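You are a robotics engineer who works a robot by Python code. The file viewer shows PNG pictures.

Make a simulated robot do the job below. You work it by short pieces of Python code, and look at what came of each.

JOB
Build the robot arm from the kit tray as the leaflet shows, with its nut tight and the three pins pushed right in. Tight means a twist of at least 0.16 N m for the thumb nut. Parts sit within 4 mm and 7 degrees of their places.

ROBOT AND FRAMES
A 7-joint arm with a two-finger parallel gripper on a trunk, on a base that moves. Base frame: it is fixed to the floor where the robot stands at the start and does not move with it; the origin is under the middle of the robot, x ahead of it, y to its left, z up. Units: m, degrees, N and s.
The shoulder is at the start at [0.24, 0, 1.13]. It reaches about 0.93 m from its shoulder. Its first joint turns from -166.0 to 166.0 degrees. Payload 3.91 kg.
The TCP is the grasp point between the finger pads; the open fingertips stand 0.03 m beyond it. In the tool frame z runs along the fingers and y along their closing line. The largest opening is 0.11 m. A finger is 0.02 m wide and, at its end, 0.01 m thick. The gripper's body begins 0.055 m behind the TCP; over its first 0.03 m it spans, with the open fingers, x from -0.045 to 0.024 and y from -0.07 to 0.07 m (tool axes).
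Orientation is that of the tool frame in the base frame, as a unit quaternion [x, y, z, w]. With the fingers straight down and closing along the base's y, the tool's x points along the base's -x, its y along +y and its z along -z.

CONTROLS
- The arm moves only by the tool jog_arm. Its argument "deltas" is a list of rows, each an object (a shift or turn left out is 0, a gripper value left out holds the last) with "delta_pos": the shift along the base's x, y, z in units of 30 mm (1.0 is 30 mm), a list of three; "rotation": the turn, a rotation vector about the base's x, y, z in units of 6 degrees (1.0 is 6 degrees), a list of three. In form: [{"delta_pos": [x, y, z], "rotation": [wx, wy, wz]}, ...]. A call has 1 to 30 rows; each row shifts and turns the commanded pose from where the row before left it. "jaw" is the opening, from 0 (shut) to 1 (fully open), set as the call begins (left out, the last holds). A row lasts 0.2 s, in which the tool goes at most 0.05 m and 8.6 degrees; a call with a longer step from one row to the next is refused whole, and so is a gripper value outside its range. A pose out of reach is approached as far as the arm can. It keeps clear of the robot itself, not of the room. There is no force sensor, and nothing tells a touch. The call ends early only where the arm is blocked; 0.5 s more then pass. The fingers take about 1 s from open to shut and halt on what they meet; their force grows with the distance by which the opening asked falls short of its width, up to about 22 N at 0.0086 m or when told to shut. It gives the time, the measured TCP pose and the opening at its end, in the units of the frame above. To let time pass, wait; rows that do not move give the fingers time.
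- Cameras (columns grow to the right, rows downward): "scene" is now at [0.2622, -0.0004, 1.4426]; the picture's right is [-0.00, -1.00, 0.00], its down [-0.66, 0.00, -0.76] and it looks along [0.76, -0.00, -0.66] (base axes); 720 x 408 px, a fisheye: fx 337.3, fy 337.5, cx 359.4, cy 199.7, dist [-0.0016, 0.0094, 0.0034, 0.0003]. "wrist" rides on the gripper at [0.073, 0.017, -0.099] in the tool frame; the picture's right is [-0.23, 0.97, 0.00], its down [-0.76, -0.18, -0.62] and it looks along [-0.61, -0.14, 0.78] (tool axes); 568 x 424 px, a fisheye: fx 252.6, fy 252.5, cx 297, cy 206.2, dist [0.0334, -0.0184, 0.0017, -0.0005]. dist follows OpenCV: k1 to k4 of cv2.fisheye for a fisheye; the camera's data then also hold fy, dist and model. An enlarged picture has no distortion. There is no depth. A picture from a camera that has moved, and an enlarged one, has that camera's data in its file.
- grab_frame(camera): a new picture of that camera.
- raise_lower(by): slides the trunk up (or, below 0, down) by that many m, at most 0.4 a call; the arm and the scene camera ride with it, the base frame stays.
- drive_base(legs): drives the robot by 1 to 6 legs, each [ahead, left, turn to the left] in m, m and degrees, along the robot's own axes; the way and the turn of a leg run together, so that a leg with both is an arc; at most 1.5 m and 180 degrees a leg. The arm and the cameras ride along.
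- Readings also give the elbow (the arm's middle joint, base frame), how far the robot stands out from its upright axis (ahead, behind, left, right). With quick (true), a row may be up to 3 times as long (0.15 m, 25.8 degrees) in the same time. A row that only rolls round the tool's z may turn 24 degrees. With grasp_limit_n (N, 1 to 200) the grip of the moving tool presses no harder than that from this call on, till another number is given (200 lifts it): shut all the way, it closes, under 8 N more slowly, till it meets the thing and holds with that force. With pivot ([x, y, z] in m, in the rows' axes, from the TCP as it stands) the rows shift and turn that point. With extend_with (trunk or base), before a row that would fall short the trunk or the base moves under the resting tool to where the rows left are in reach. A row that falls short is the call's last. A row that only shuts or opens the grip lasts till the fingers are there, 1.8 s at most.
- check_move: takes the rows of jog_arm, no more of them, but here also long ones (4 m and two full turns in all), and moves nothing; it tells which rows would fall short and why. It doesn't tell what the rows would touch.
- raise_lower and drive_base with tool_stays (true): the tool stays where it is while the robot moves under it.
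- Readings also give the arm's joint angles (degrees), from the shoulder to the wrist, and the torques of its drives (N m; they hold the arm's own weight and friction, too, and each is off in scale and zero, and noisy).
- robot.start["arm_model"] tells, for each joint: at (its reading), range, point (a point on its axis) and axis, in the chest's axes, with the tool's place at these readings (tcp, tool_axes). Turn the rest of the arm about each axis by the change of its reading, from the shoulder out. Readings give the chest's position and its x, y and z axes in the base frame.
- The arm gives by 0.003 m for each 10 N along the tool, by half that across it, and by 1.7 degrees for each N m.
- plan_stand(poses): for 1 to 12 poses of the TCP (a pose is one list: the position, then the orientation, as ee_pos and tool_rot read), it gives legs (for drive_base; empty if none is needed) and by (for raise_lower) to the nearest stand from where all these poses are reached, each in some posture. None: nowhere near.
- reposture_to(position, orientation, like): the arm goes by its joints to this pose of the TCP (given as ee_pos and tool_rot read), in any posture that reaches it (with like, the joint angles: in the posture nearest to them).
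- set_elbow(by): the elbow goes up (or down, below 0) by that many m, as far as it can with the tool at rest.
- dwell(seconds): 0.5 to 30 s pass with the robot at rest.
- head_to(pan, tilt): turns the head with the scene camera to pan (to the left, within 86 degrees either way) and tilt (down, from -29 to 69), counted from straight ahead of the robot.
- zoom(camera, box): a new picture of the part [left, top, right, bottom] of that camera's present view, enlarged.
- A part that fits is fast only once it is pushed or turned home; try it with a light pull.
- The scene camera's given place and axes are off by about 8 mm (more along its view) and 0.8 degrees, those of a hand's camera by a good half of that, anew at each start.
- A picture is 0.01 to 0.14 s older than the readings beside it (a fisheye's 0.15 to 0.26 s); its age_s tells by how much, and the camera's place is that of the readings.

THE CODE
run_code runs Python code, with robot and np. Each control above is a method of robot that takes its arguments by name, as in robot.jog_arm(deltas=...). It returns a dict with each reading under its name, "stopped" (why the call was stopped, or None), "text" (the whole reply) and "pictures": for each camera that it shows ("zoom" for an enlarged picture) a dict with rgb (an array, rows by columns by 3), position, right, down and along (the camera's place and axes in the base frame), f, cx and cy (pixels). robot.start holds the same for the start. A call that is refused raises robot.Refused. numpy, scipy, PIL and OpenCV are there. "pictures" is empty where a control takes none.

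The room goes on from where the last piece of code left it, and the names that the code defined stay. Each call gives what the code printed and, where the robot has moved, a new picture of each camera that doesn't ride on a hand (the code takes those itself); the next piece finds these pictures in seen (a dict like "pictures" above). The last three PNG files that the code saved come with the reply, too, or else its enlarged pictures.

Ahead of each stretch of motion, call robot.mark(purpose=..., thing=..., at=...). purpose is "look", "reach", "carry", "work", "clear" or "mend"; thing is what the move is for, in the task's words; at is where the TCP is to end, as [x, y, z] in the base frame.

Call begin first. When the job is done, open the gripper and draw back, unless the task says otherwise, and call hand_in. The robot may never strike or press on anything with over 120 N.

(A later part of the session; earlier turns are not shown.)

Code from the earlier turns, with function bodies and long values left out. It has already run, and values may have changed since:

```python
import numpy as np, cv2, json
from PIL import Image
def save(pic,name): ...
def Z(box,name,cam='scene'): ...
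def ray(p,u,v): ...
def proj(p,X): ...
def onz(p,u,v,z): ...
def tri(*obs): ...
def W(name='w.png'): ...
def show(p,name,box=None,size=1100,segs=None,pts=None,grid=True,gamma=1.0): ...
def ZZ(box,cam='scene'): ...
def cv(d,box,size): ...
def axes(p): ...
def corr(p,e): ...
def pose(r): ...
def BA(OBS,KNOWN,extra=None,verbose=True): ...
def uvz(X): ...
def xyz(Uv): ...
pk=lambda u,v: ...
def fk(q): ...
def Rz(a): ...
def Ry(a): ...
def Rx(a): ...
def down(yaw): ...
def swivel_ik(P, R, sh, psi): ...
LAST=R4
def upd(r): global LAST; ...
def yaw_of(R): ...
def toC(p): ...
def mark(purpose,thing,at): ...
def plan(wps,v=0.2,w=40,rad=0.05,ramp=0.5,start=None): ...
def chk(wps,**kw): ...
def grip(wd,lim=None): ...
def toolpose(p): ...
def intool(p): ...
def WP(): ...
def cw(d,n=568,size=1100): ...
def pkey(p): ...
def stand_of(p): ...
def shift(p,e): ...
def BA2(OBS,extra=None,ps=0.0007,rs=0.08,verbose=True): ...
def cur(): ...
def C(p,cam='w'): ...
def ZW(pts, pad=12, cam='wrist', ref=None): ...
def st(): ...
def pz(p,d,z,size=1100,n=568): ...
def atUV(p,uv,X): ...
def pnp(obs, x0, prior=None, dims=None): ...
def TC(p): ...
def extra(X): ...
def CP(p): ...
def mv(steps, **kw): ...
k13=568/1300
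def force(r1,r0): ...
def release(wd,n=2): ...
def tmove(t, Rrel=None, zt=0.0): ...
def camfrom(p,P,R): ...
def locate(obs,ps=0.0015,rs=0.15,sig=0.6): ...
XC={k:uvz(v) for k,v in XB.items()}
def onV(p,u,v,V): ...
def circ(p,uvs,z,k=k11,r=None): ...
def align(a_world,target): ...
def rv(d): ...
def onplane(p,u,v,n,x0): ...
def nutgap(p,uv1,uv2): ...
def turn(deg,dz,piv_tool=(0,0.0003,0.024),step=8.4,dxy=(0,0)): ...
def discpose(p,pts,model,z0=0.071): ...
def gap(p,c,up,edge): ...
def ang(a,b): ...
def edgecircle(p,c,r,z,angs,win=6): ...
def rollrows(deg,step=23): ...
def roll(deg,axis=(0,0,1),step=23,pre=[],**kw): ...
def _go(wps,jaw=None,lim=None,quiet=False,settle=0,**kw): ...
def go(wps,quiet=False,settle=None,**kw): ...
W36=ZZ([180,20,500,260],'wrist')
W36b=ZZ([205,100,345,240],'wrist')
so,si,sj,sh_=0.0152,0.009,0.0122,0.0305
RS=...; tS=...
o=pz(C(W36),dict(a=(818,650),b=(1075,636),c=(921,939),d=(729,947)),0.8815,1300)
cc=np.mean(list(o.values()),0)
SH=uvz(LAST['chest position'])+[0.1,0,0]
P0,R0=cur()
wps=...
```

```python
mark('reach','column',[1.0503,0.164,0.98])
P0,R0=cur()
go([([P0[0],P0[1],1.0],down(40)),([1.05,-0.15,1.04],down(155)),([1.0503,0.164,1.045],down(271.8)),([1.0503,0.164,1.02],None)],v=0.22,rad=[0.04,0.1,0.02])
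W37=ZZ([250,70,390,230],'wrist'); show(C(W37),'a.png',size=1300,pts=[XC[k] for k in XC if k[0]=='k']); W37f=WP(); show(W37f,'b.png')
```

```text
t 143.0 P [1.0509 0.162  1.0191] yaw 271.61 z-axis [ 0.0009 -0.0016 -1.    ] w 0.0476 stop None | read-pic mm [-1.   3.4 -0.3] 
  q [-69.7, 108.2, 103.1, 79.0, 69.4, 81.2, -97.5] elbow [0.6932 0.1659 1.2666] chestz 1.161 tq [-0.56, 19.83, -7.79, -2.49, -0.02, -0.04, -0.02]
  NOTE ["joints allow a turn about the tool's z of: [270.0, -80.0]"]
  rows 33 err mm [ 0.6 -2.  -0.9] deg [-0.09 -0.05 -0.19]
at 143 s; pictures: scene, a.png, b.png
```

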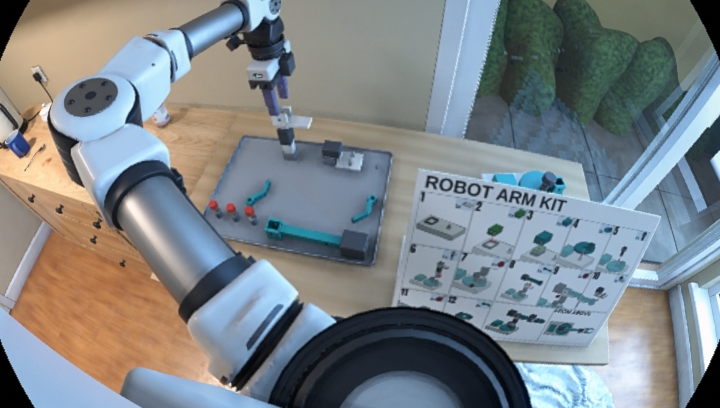

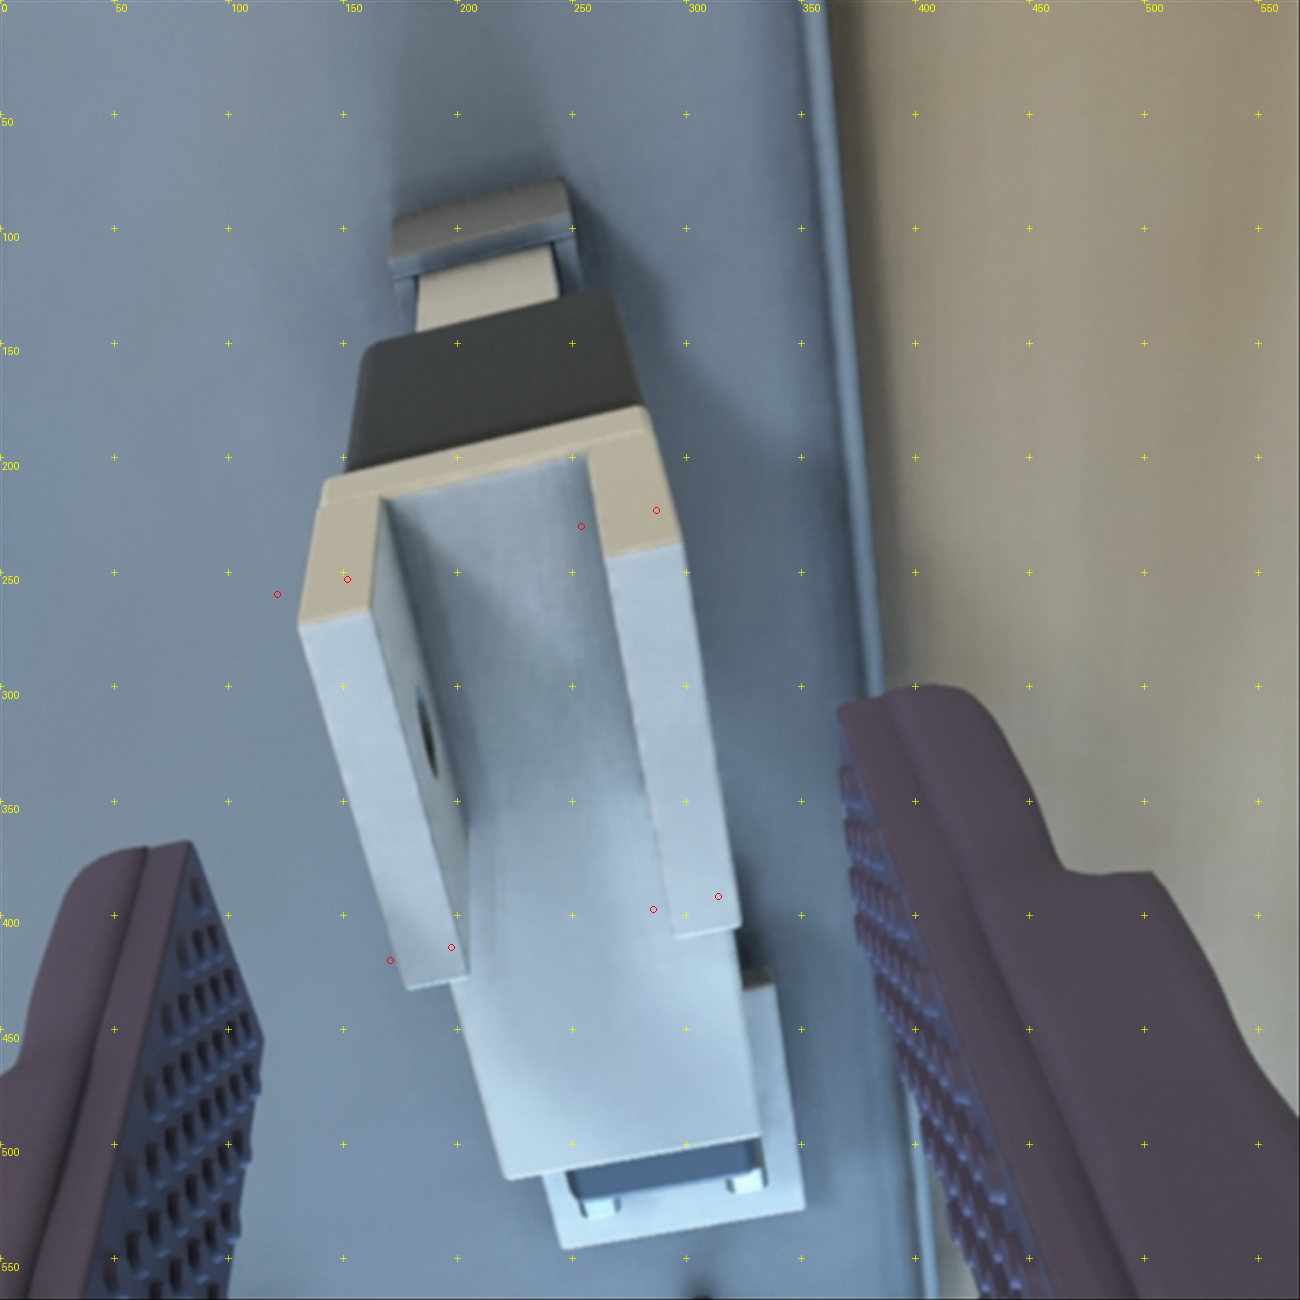

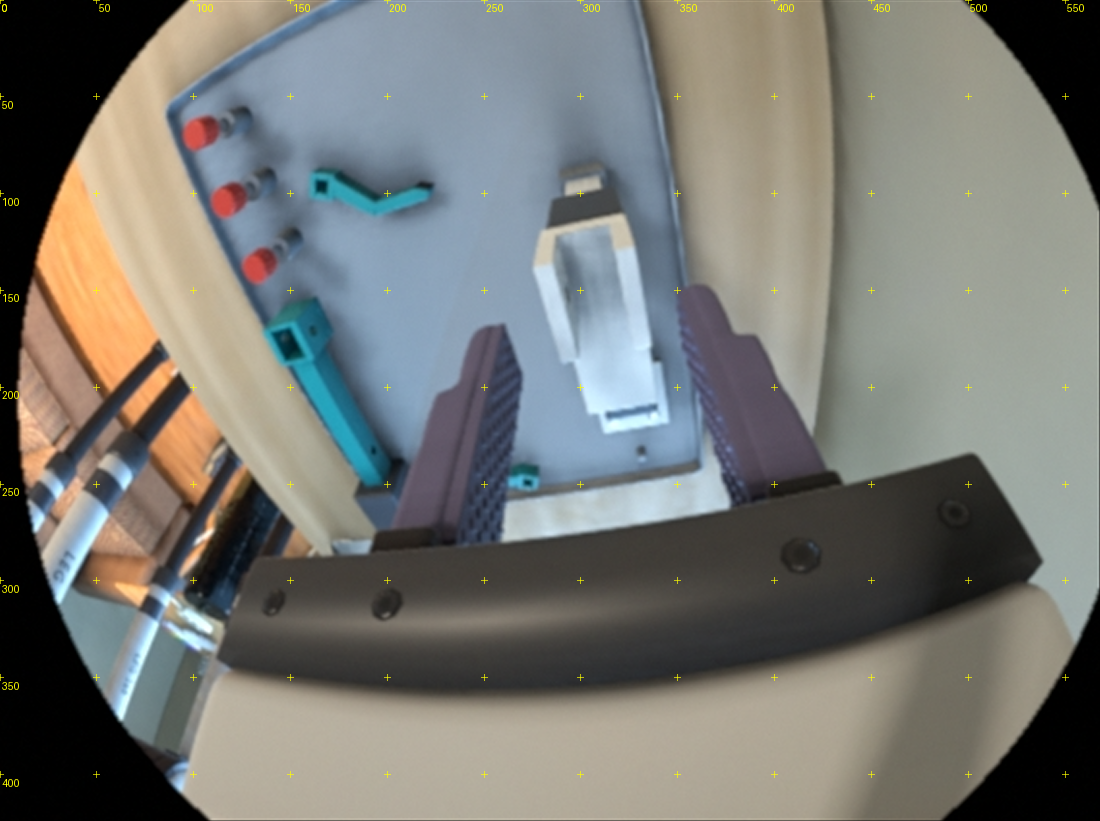

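```python
ka,kb,ki=0.0176,0.0151,0.0093
KM=[(ka,-kb,0),(ka,-ki,0),(-ka,-kb,0),(-ka,-ki,0),(ka,ki,0),(ka,kb,0),(-ka,ki,0),(-ka,kb,0),(ka,-kb,0.032),(ka,kb,0.032)]
uv=np.array([(298,628),(368,611),(409,989),(469,976),(609,557),(682,542),(678,938),(740,925),(324,480),(643,405)])*k13
tK,RK=pnp([(TC(W37),KM,uv)],[0,0,0.0475,0,0,0],prior=[1,1,0.002,0.15,0.15,3])
for z in (0.026,): print([RK.T@(onplane(TC(W37),u*k13,v*k13,RK[:,2],tK+RK[:,2]*z)-tK) for u,v in [(507,1180),(761,1134)]])
for z in (0.13,0.135): print([RK.T@(onplane(TC(W37),u*k13,v*k13,RK[:,2],tK+RK[:,2]*z)-tK) for u,v in [(419,275),(551,244)]])
print([RK.T@(onplane(TC(W37),u*k13,v*k13,RK[:,2],tK+RK[:,2]*0.1503)-tK) for u,v in [(394,220),(562,178)]])
d,dy=tmove(tK,RK,0.009); print(d,dy)
mv([([d[0],d[1],-0.014],[0,0,dy]),(d,[0,0,dy])],v=0.08,rad=0.01)
W38=ZZ([250,70,390,230],'wrist'); show(W38,'a.png',size=1300)
```

```text
t [0.0006 0.0008 0.0445] drot [ 0.05  0.23 -0.09] res [-0.  -1.1  0.7 -0.7 -0.7  0.   0.5  0.5 -1.5 -0.2 -0.4 -1.1 -0.8 -0.2  0.8 -0.  -0.3  2.   2.   1.4] sd [0.18 0.07 0.39] [0.13 0.13 0.17]
[array([-0.0633, -0.0152,  0.026 ]), array([-0.063 ,  0.0145,  0.026 ])]
[array([ 0.0111, -0.0096,  0.13  ]), array([0.0108, 0.0087, 0.13  ])]
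[array([ 0.01 , -0.01 ,  0.135]), array([0.0097, 0.0086, 0.135 ])]
[array([ 0.0145, -0.0129,  0.1503]), array([0.0144, 0.0117, 0.1503])]
[ 0.0008  0.0006 -0.0355] 0.08686326807235058
t 144.7 P [1.0515 0.1619 0.9855] yaw 271.56 z-axis [ 0.0001 -0.0026 -1.    ] w 0.0476 stop None | read-pic mm [ 0.1  0.6 -0.6] 
  q [-69.4, 104.8, 104.3, 79.4, 72.5, 79.2, -98.3] elbow [0.6976 0.1692 1.2497] chestz 1.1633 tq [-0.49, 19.48, -7.63, -2.64, 0.01, -0.01, -0.02]
  NOTE ["joints allow a turn about the tool's z of: [270.0, -80.0]"]
  rows 5 err mm [-0.2 -0.6  1.9] deg [-0.06  0.04 -0.14]
at 145 s; pictures: scene, a.png
```

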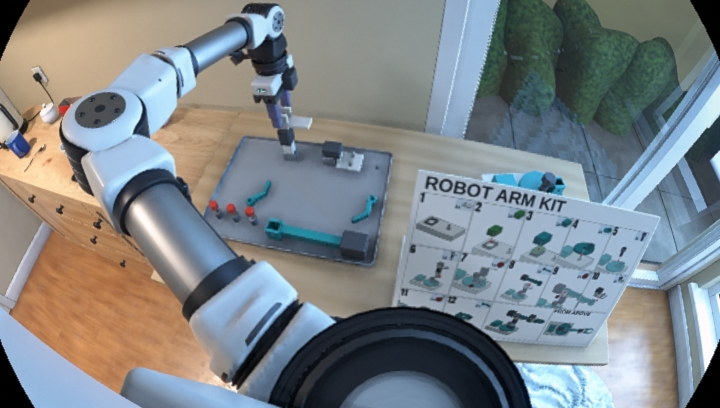

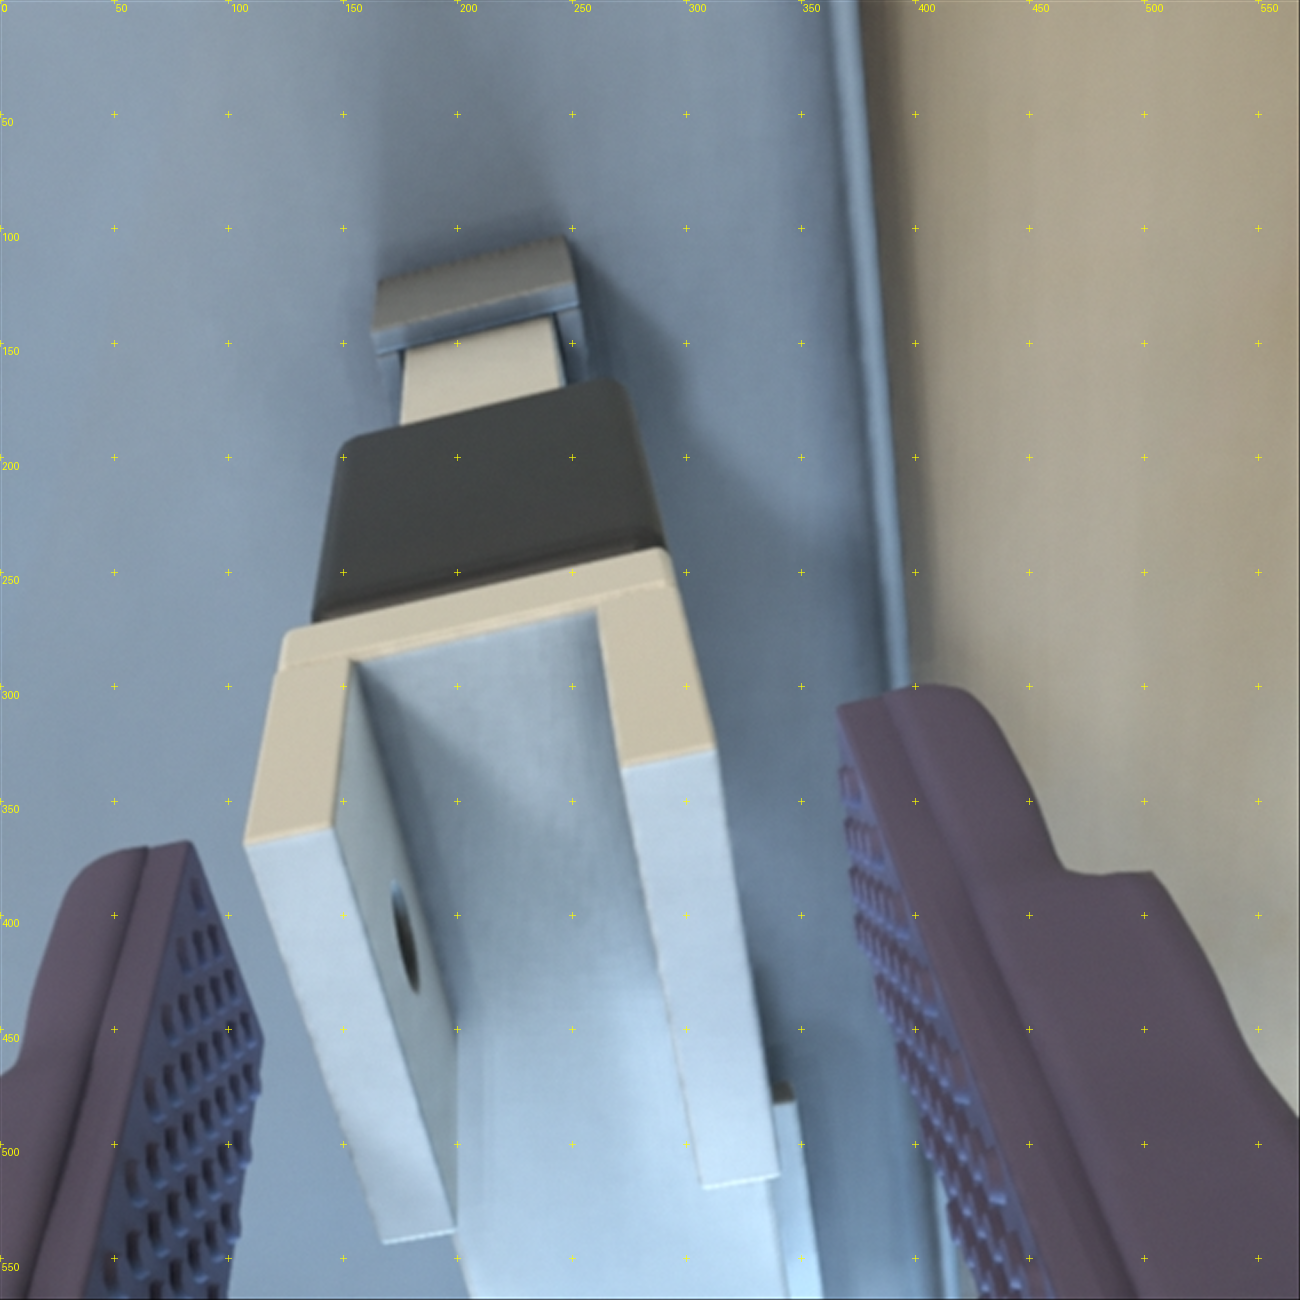

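```python
grip(0.0)
mark('carry','column',[1.0548,-0.473,1.024])
P0,R0=cur()
go([([P0[0],P0[1],1.02],R0),([P0[0],P0[1],1.10],None),([1.0548,-0.473,1.10],down(285.7)),([1.0548,-0.473,1.068],None)],v=[0.07,0.2,0.22,0.1],rad=[0.0,0.05,0.02])
W39=ZZ([260,65,350,155],'wrist'); show(W39,'a.png',size=1300); W39b=ZZ([250,70,390,230],'wrist'); show(W39b,'b.png',size=1300)
T39=ZW([[1.0548,-0.473,0.88],[1.0548,-0.473,1.06]],15,'scene'); show(T39,'c.png')
```

```text
t 145.9 P [1.0515 0.1619 0.9855] yaw 271.57 z-axis [ 0.0001 -0.0027 -1.    ] w 0.0305 stop None | read-pic mm [ 0.   0.6 -0.6] 
  q [-69.4, 104.8, 104.2, 79.4, 72.5, 79.2, -98.3] elbow [0.6976 0.1692 1.2497] chestz 1.1633 tq [-0.59, 19.68, -7.9, -2.81, 0.0, -0.07, 0.0]
  NOTE ["joints allow a turn about the tool's z of: [270.0, -80.0]"]
t 151.2 P [ 1.0527 -0.4715  1.0685] yaw 285.89 z-axis [ 0.0045  0.0032 -1.    ] w 0.0305 stop None | read-pic mm [ 1.4  0.6 -0.6] 
  q [-4.2, 109.9, 99.7, 73.0, 68.5, 87.1, -172.6] elbow [ 0.8805 -0.1541  1.2812] chestz 1.1617 tq [-0.79, 20.39, -7.72, -3.36, 0.03, 0.02, 0.02]
  NOTE ["joints allow a turn about the tool's z of: [340.0, 0.0]"]
  rows 23 err mm [-2.1  1.5  0.5] deg [ 0.19 -0.26  0.19]
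at 151 s; pictures: scene, a.png, b.png, c.png
```

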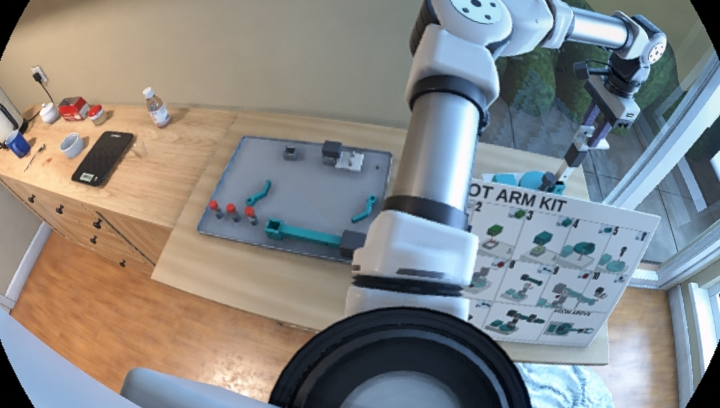

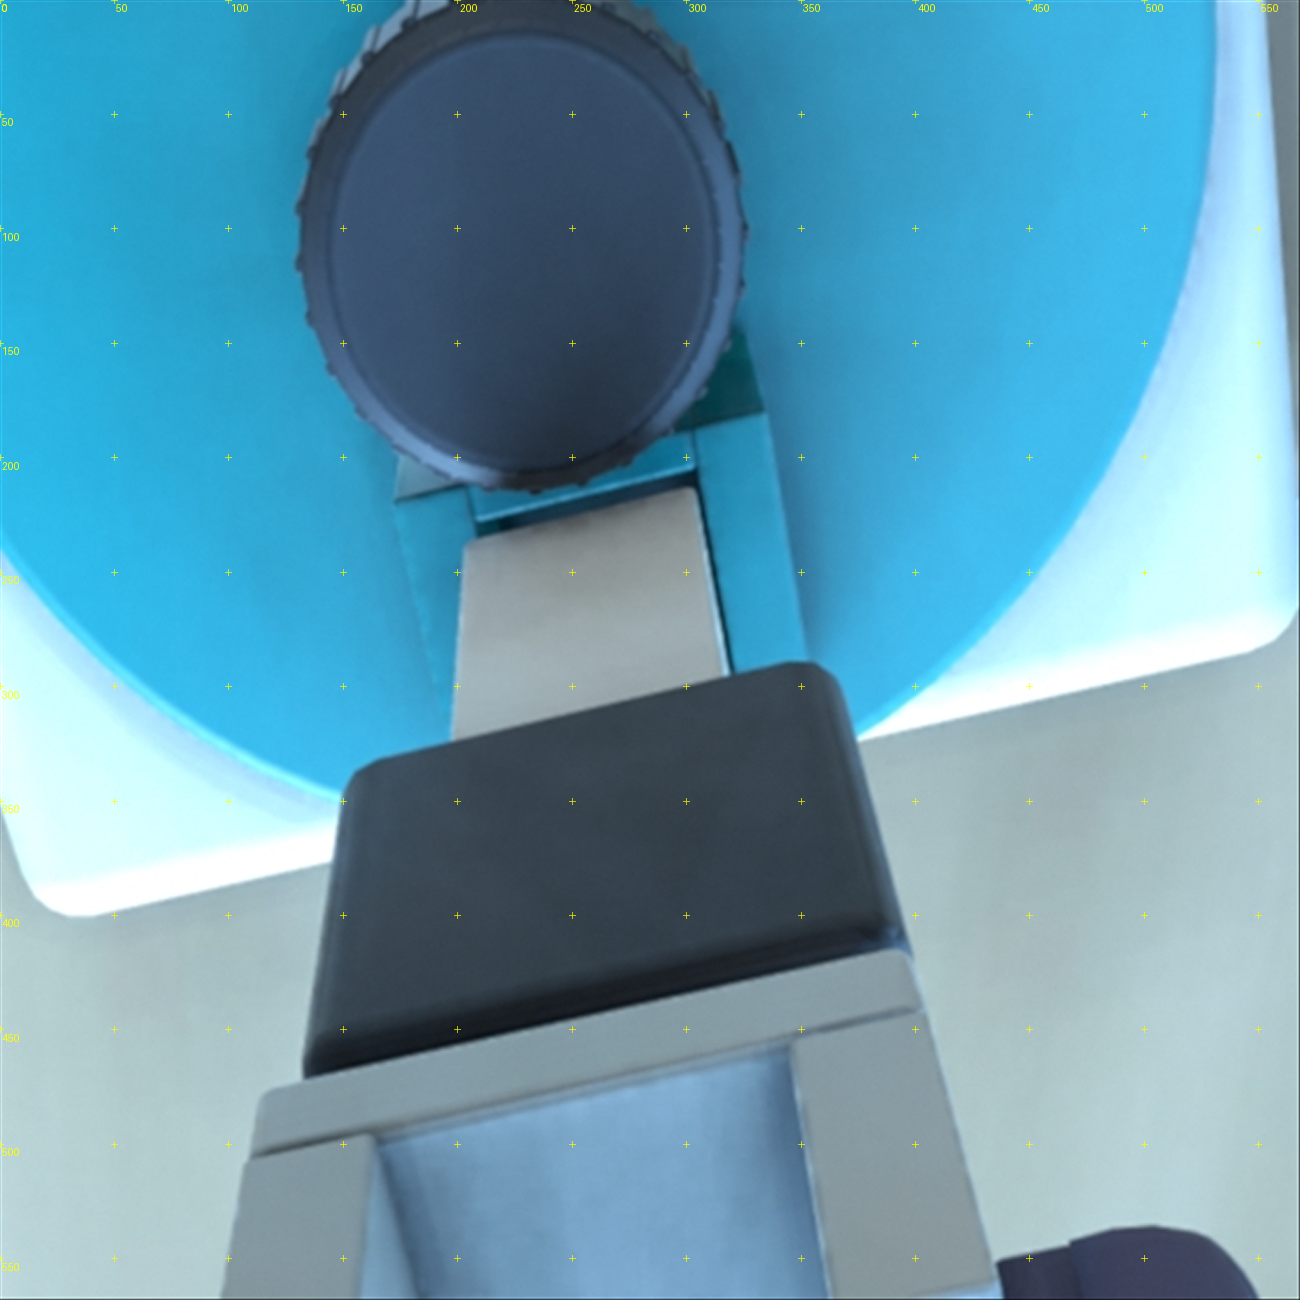

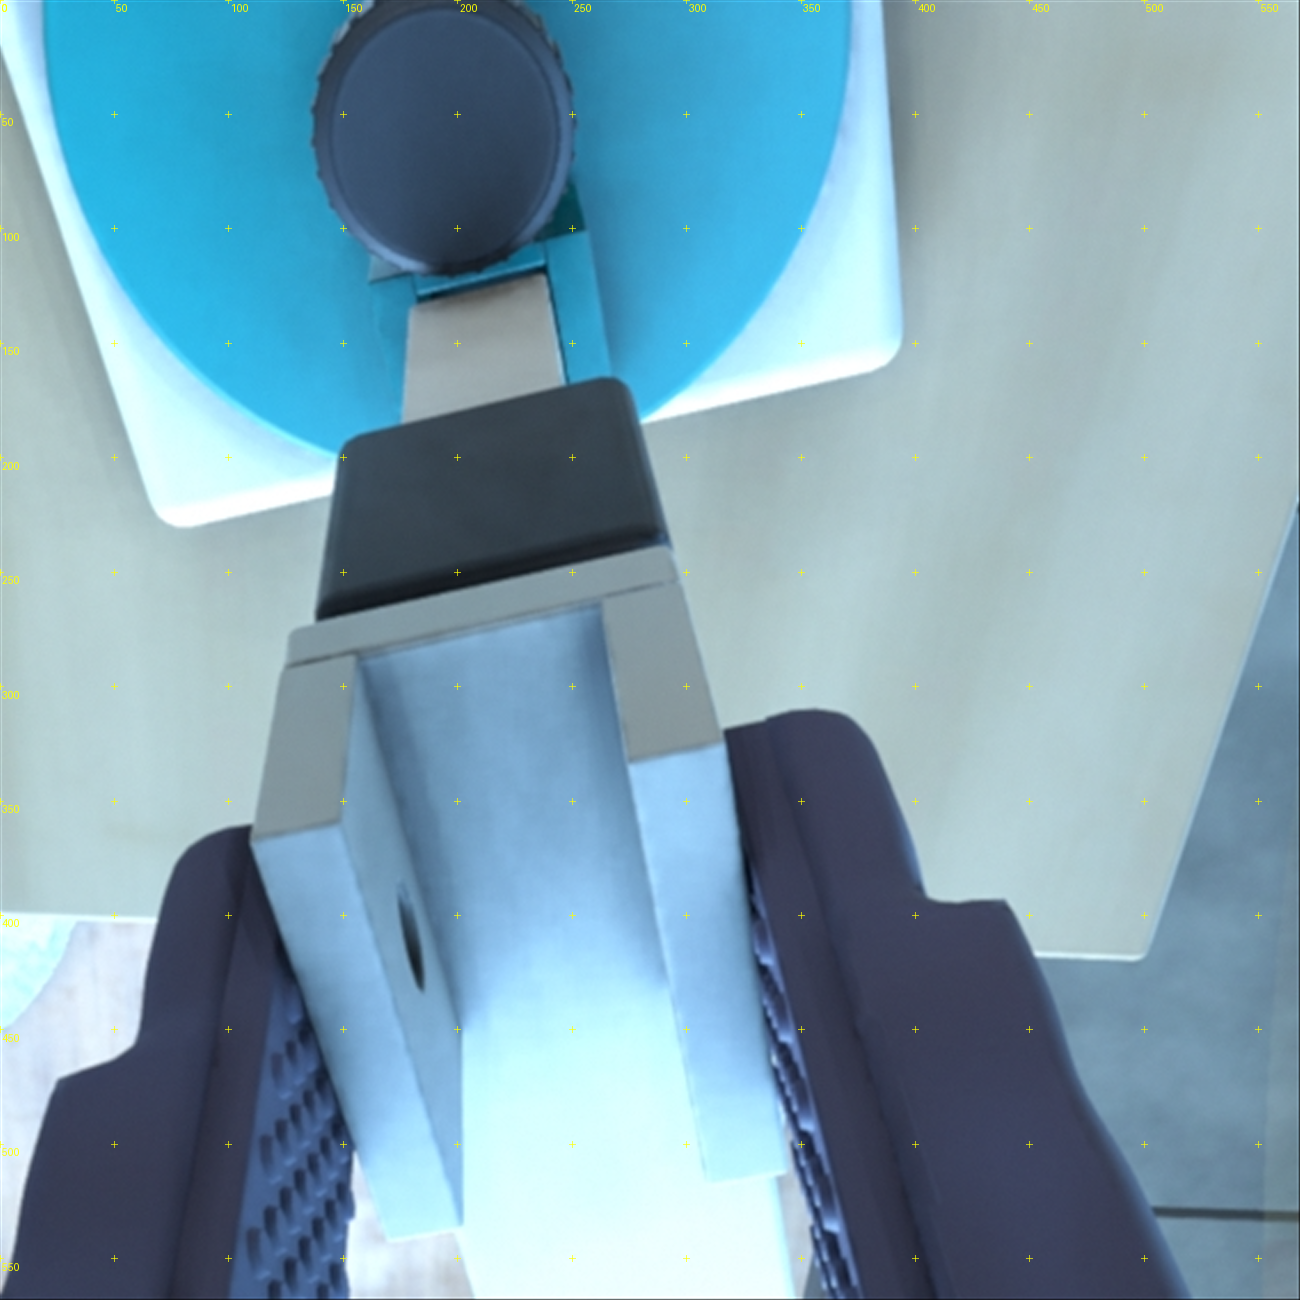

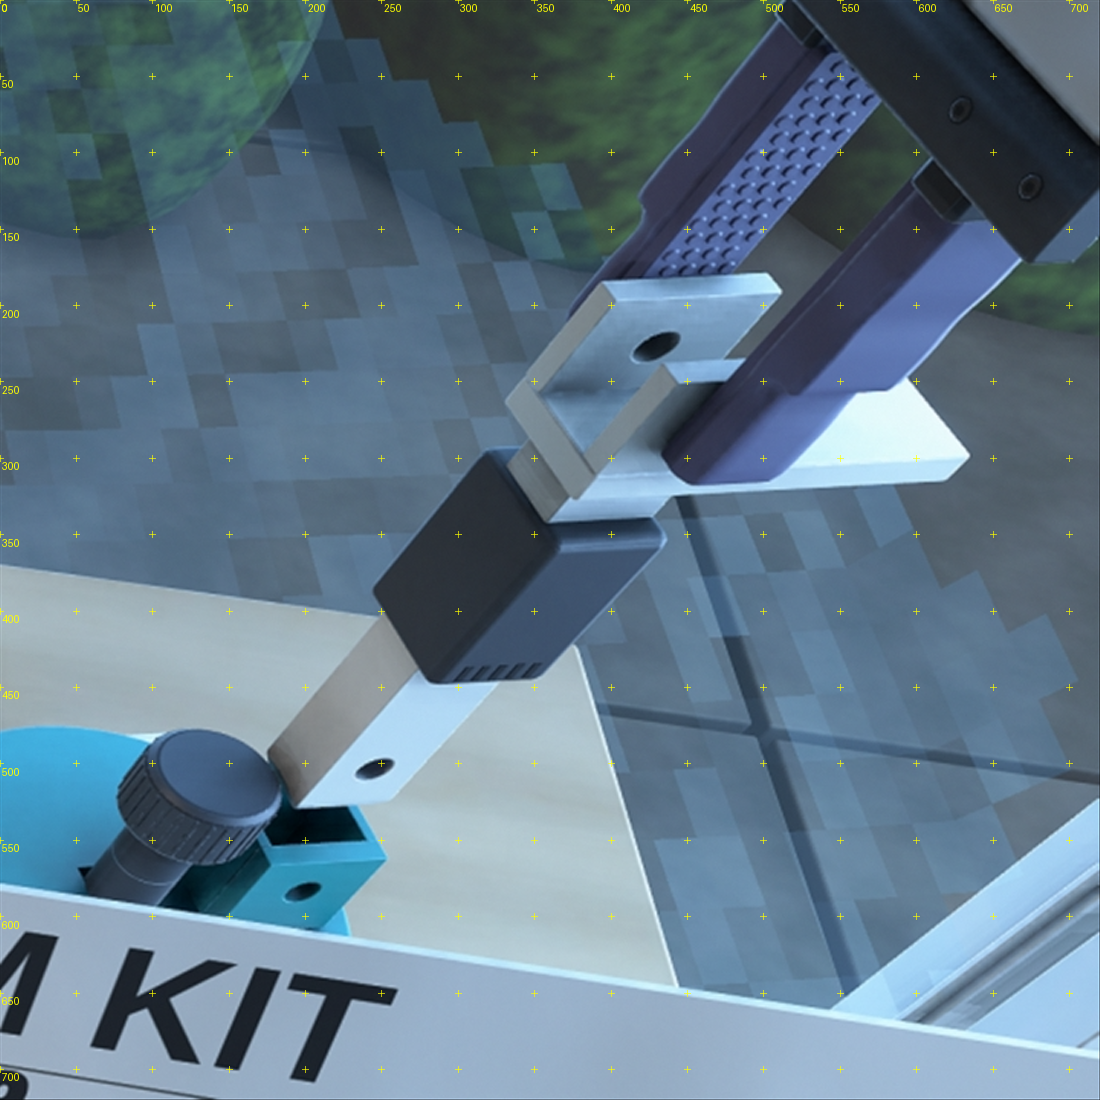

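```python
for z in (0.159,0.163):
    o=pz(TC(W39),dict(a=(463,545),b=(697,485)),z,1300); print('tenon',(o['a']+o['b'])/2,np.linalg.norm(o['a']-o['b']),ang(o['a'],o['b']))
o=pz(TC(W39),dict(a=(476,522),b=(695,466),c=(393,499),d=(767,412)),0.1765,1300); print('inner',(o['a']+o['b'])/2,np.linalg.norm(o['a']-o['b']),'outer',(o['c']+o['d'])/2,np.linalg.norm(o['c']-o['d']),ang(o['c'],o['d']))
uv=np.array([(251,841),(342,821),(387,1240),(462,1226),(630,763),(724,742),(708,1182),(787,1171),(291,629),(668,544)])*k13
tK,RK=pnp([(TC(W39b),np.array(KM)*1.018,uv)],[0,0,0.011,0,0,0],prior=[1,1,0.002,0.5,0.5,3])
# scene view: tenon bottom corners and socket top corners
s7=720/1100; Ts=C(T39,'s')
A={k:onz(Ts,u*s7,v*s7,0.892) for k,(u,v) in dict(FR=(386,857),FL=(272,864)).items()}; print(A)
for z in (0.904,0.907,0.910):
    B={k:onz(Ts,u*s7,v*s7,z) for k,(u,v) in dict(BL=(267,752),FL=(297,807),FR=(392,801)).items()}; print(z,{k:RS.T@(v-(A['FR']+A['FL'])/2)-[so,0,0] for k,v in B.items()})
```

```text
a [ 0.012 -0.01   0.159]
  b [0.0122 0.0082 0.159 ]
tenon [ 0.0121 -0.0009  0.159 ] 0.01822859475900231 89.49955359843409
  a [ 0.0111 -0.0104  0.163 ]
  b [0.0112 0.0082 0.163 ]
tenon [ 0.0111 -0.0011  0.163 ] 0.018521089603299352 89.49955359843412
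  a [ 0.0094 -0.0101  0.1765]
  b [0.0095 0.0081 0.1765]
  c [ 0.0126 -0.0162  0.1765]
  d [0.0121 0.0145 0.1765]
inner [ 0.0094 -0.001   0.1765] 0.018174265724932876 outer [ 0.0123 -0.0009  0.1765] 0.03067595931311676 90.8512132534898
  t [-0.0007 -0.      0.013 ] drot [0.36 0.65 0.17] res [ 0.2 -0.6 -1.1  0.2  0.1 -0.8  0.1 -0.3  0.2 -0.5 -0.1  0.3  0.2  0.5  0.1 -0.6 -1.9  1.1  2.3  0.8] sd [0.16 0.06 0.26] [0.22 0.2  0.16]
{'FR': array([ 1.0456, -0.4948,  0.892 ]), 'FL': array([ 1.0375, -0.4663,  0.892 ])}
0.904 {'BL': array([0.0114, 0.0109, 0.012 ]), 'FL': array([-0.0065,  0.011 ,  0.012 ]), 'FR': array([-0.0063, -0.0135,  0.012 ])}
0.907 {'BL': array([0.0091, 0.0135, 0.015 ]), 'FL': array([-0.0087,  0.0136,  0.015 ]), 'FR': array([-0.0085, -0.0108,  0.015 ])}
0.91 {'BL': array([0.0068, 0.0161, 0.018 ]), 'FL': array([-0.0109,  0.0163,  0.018 ]), 'FR': array([-0.0107, -0.008 ,  0.018 ])}
at 151 s; pictures: none, as the robot has not moved
```

```python
T_=LAST
d=RS@np.array([0,-0.0021,0])+[0,0,-0.0132]
mv([(d,None)],v=0.03)
W40=ZZ([275,80,335,140],'wrist'); show(W40,'a.png',size=1300)
T40=ZW([[1.0548,-0.473,0.88],[1.0548,-0.473,0.92]],15,'scene'); show(T40,'b.png')
```

```text
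t 152.9 P [ 1.0547 -0.4728  1.0551] yaw 285.78 z-axis [ 0.0068  0.0056 -1.    ] w 0.0305 stop None | read-pic mm [ 0.5 -0.3 -0. ] 
  q [-3.8, 109.7, 101.6, 73.3, 68.1, 85.2, -172.6] elbow [ 0.8825 -0.1557  1.2747] chestz 1.1617 tq [-0.79, 20.41, -7.69, -3.14, 0.0, 0.0, -0.03]
  NOTE ["joints allow a turn about the tool's z of: [340.0, 0.0]"]
  rows 5 err mm [ 1.5  0.7 -0.2] deg [ 0.14 -0.13 -0.11]
at 153 s; pictures: scene, a.png, b.png
```

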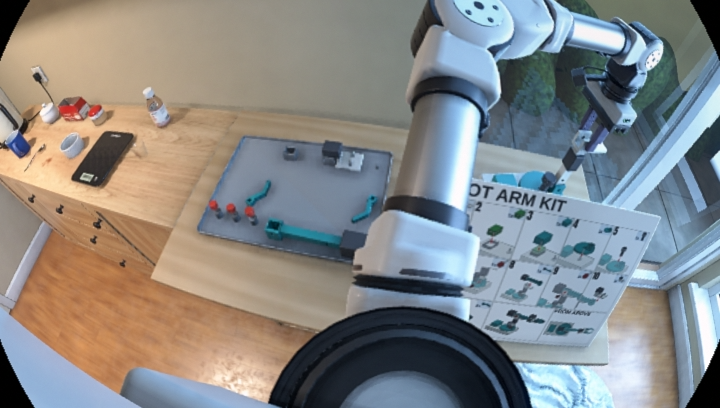

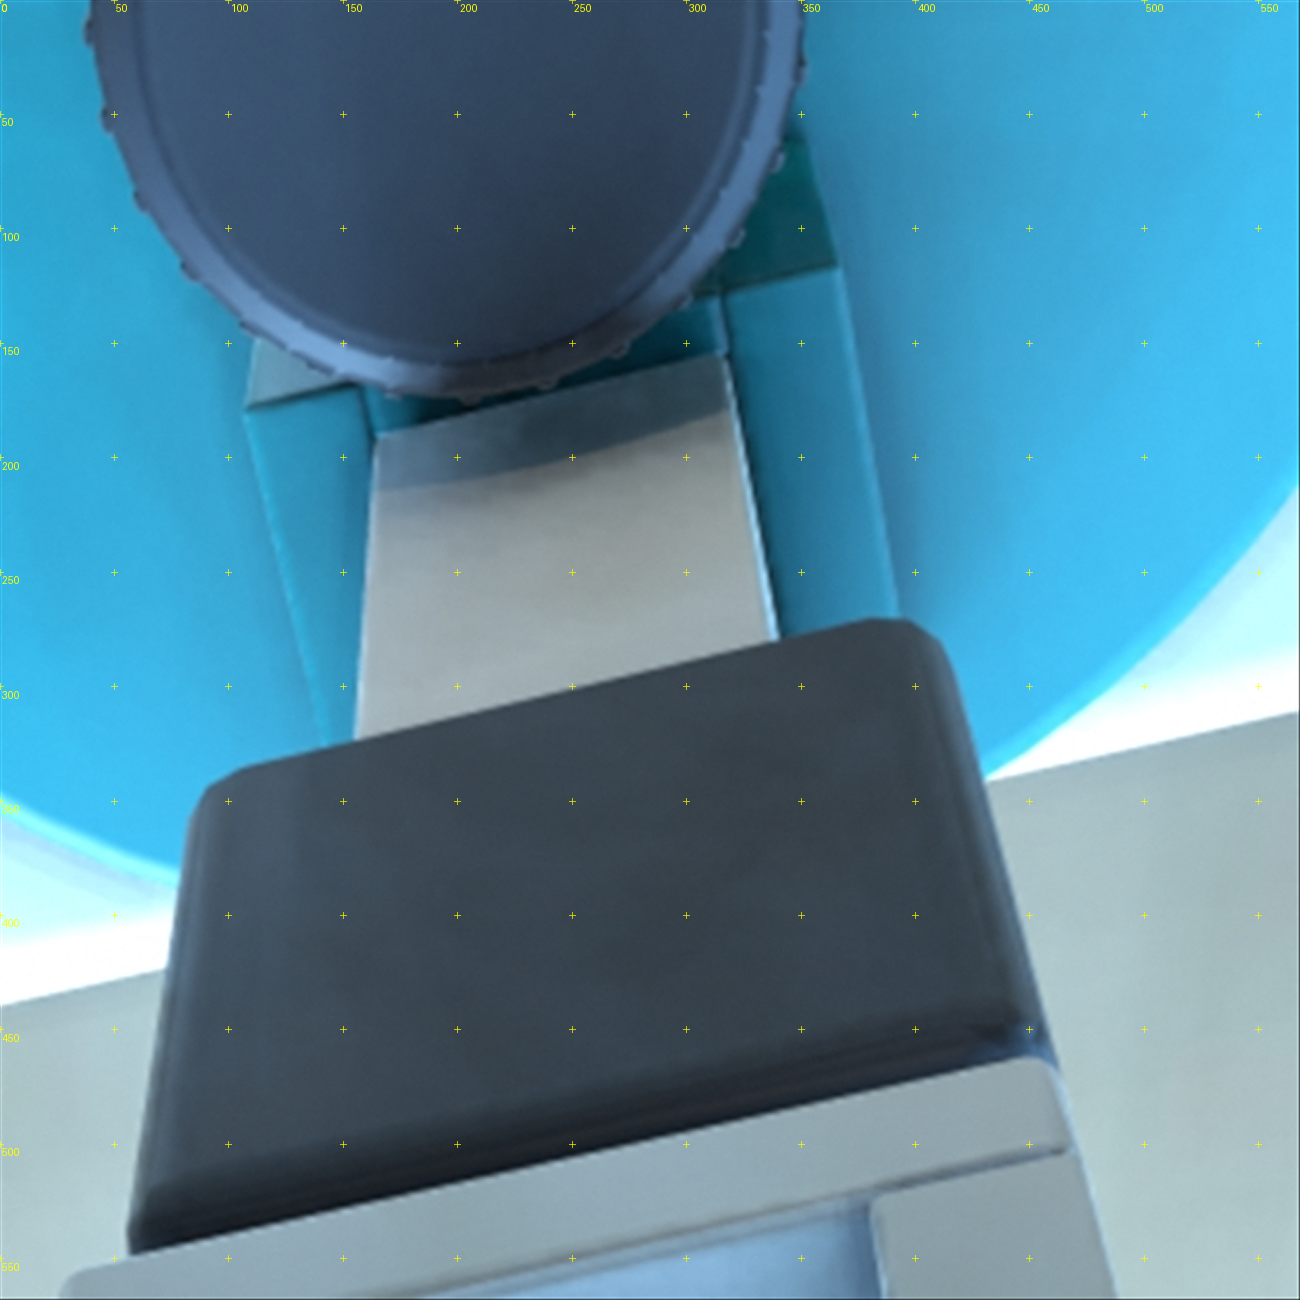

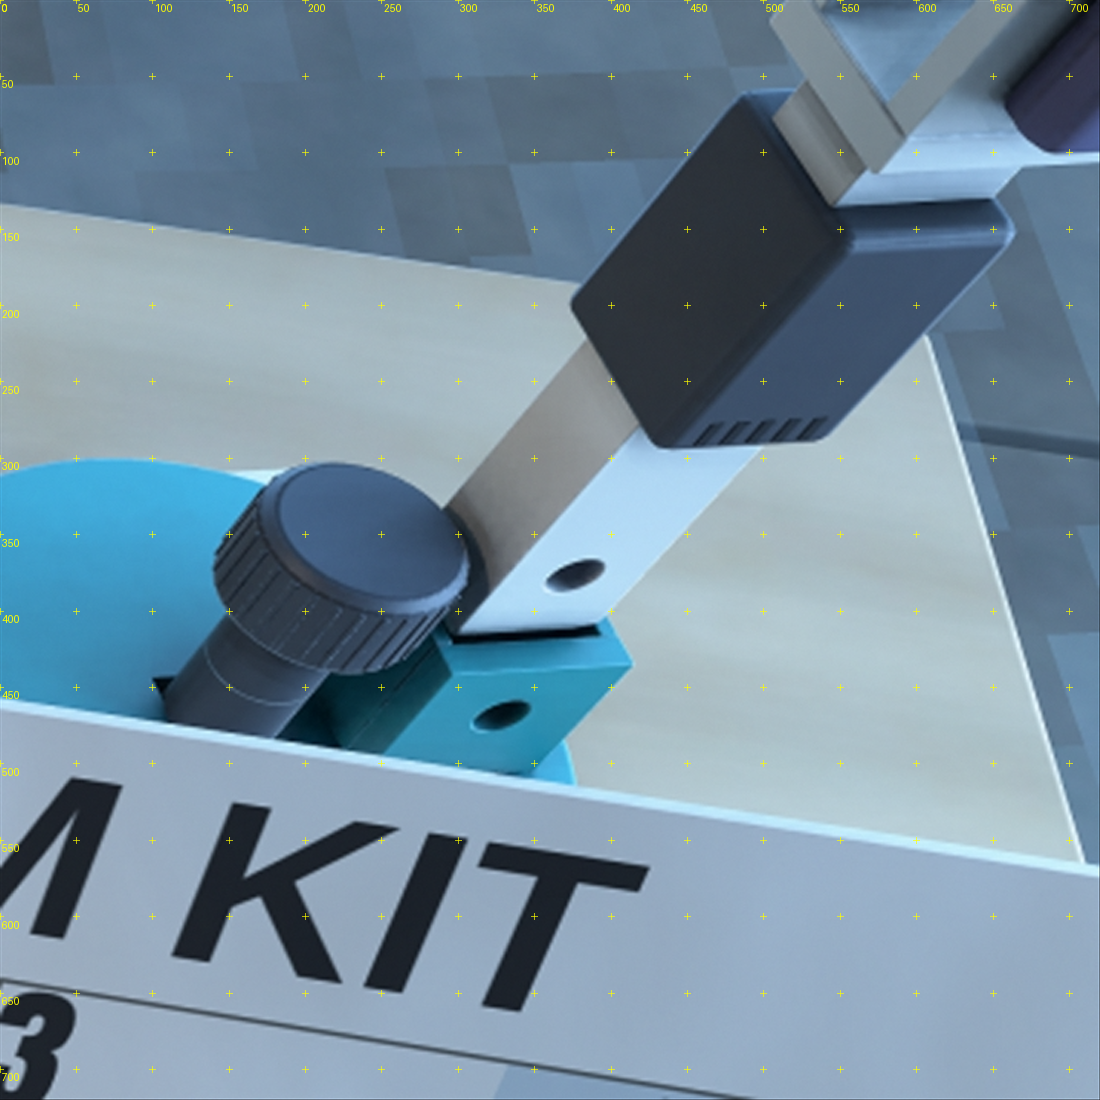

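```python
o=pz(TC(W40),dict(a=(375,436),b=(725,354)),0.1613,1300); tn=(o['a']+o['b'])/2; print('tenon',tn,np.linalg.norm(o['a']-o['b']))
o=pz(TC(W40),dict(a=(360,386),b=(720,293),c=(243,408),d=(838,265)),0.163,1300); sn=(o['c']+o['d'])/2; print('seams',(o['a']+o['b'])/2,np.linalg.norm(o['a']-o['b']),'outer',sn,np.linalg.norm(o['c']-o['d']))
print('offset x',tn[0]-(sn[0]-0.0033),'y',tn[1]-sn[1])
Ts=C(T40,'s')
A={k:onz(Ts,u*s7,v*s7,0.892) for k,(u,v) in dict(FR=(634,663),FL=(452,674),iFL=(453,644),iFR=(603,636)).items()}; m=(A['FR']+A['FL'])/2; print({k:RS.T@(v-m)-[so,0,0] for k,v in A.items()})
for z in (0.893,0.894):
    B={k:onz(Ts,u*s7,v*s7,z) for k,(u,v) in dict(FL=(456,634),FR=(600,624)).items()}; print(z,{k:RS.T@(v-m)-[so,0,0] for k,v in B.items()})
```

```text
a [ 0.0116 -0.01    0.1613]
  b [0.0114 0.0079 0.1613]
tenon [ 0.0115 -0.0011  0.1613] 0.01798115603524629
  a [ 0.0137 -0.0104  0.163 ]
  b [0.0139 0.0082 0.163 ]
  c [ 0.014  -0.0164  0.163 ]
  d [0.0138 0.0142 0.163 ]
seams [ 0.0138 -0.0011  0.163 ] 0.01858077154867164 outer [ 0.0139 -0.0011  0.163 ] 0.030589205128283583
offset x 0.000912176527503309 y 4.164411805109274e-05
{'FR': array([-0.0151, -0.0152, -0.    ]), 'FL': array([-0.0153,  0.0152,  0.    ]), 'iFL': array([-0.0093,  0.0124,  0.    ]), 'iFR': array([-0.0094, -0.0127, -0.    ])}
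0.893 {'FL': array([-0.008 ,  0.0119,  0.001 ]), 'FR': array([-0.0076, -0.0124,  0.001 ])}
0.894 {'FL': array([-0.0087,  0.0128,  0.002 ]), 'FR': array([-0.0083, -0.0115,  0.002 ])}
at 153 s; pictures: none, as the robot has not moved
```

```python
d=RS@np.array([-0.0001,-0.0008,0])
mv([(d+[0,0,-0.0003],None),(d+[0,0,-0.0065],None)],v=0.012,rad=0.0005,settle=1); F=force(LAST,T_); print(F)
T41=ZW([[1.0548,-0.473,0.88],[1.0548,-0.473,0.92]],15,'scene'); show(T41,'b.png')
```

```text
t 154.6 P [ 1.0544 -0.474   1.0486] yaw 285.81 z-axis [ 0.0048  0.0029 -1.    ] w 0.0305 stop None | read-pic mm [-0.6  0.7 -1. ] 
  q [-3.8, 109.3, 102.0, 73.6, 68.4, 84.6, -172.8] elbow [ 0.8805 -0.1551  1.2742] chestz 1.1617 tq [-0.51, 19.74, -7.25, -3.37, 0.06, -0.09, -0.04]
  NOTE ["joints allow a turn about the tool's z of: [340.0, 0.0]"]
  rows 6 err mm [-0.5 -0.4 -0. ] deg [-0.15  0.11  0.03]
[-0.62  0.9   1.41 -0.1  -0.05 -0.06]
at 155 s; pictures: scene, b.png
```

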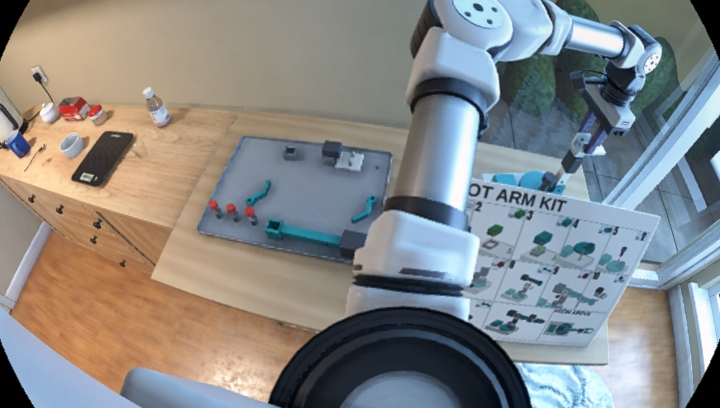

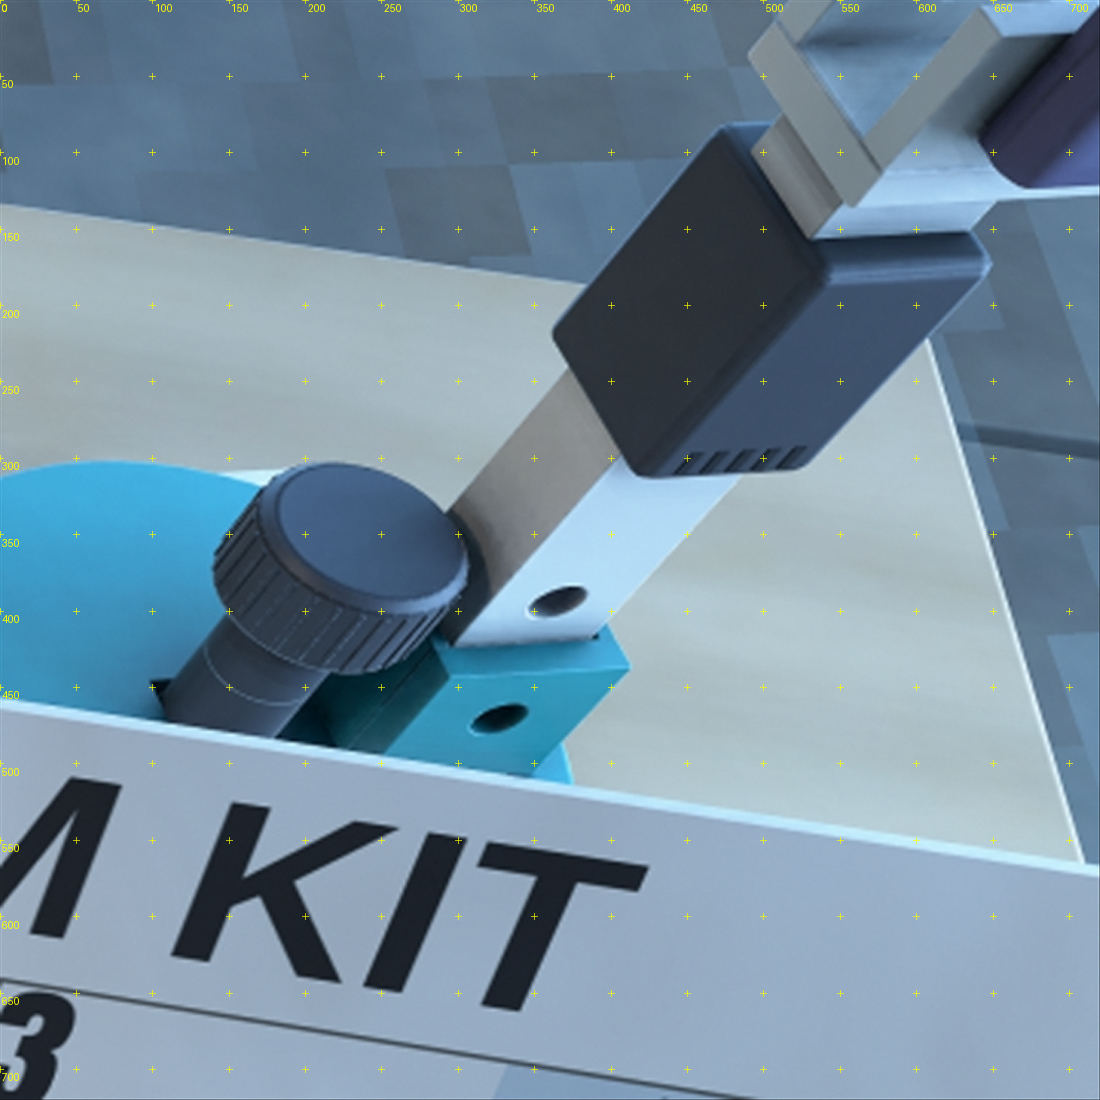

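```python
def sbs(ps,box,name,size=800):
    ims=[cv2.resize(p['rgb'][box[1]:box[3],box[0]:box[2]],None,fx=size/(box[2]-box[0]),fy=size/(box[2]-box[0]),interpolation=cv2.INTER_CUBIC) for p in ps]
    Image.fromarray(np.hstack(ims)).save(name)
print(T40['cx'],T40['cy'],T41['cx'],T41['cy'],T40['position'],T41['position'])
Image.fromarray(np.clip(128+2*(T41['rgb'].astype(int)-T40['rgb']),0,255).astype(np.uint8)).resize((1100,1100)).save('a.png')
W41=ZZ([275,80,335,140],'wrist'); W41b=ZZ([200,0,420,220],'wrist'); show(W41b,'b.png',size=1200); show(W41,'c.png',size=1300)
```

```text
-1472.5 550.7 -1472.5 550.7 [ 0.5559 -0.0638  1.4542] [ 0.5559 -0.0638  1.4542]
at 155 s; pictures: a.png, b.png, c.png
```

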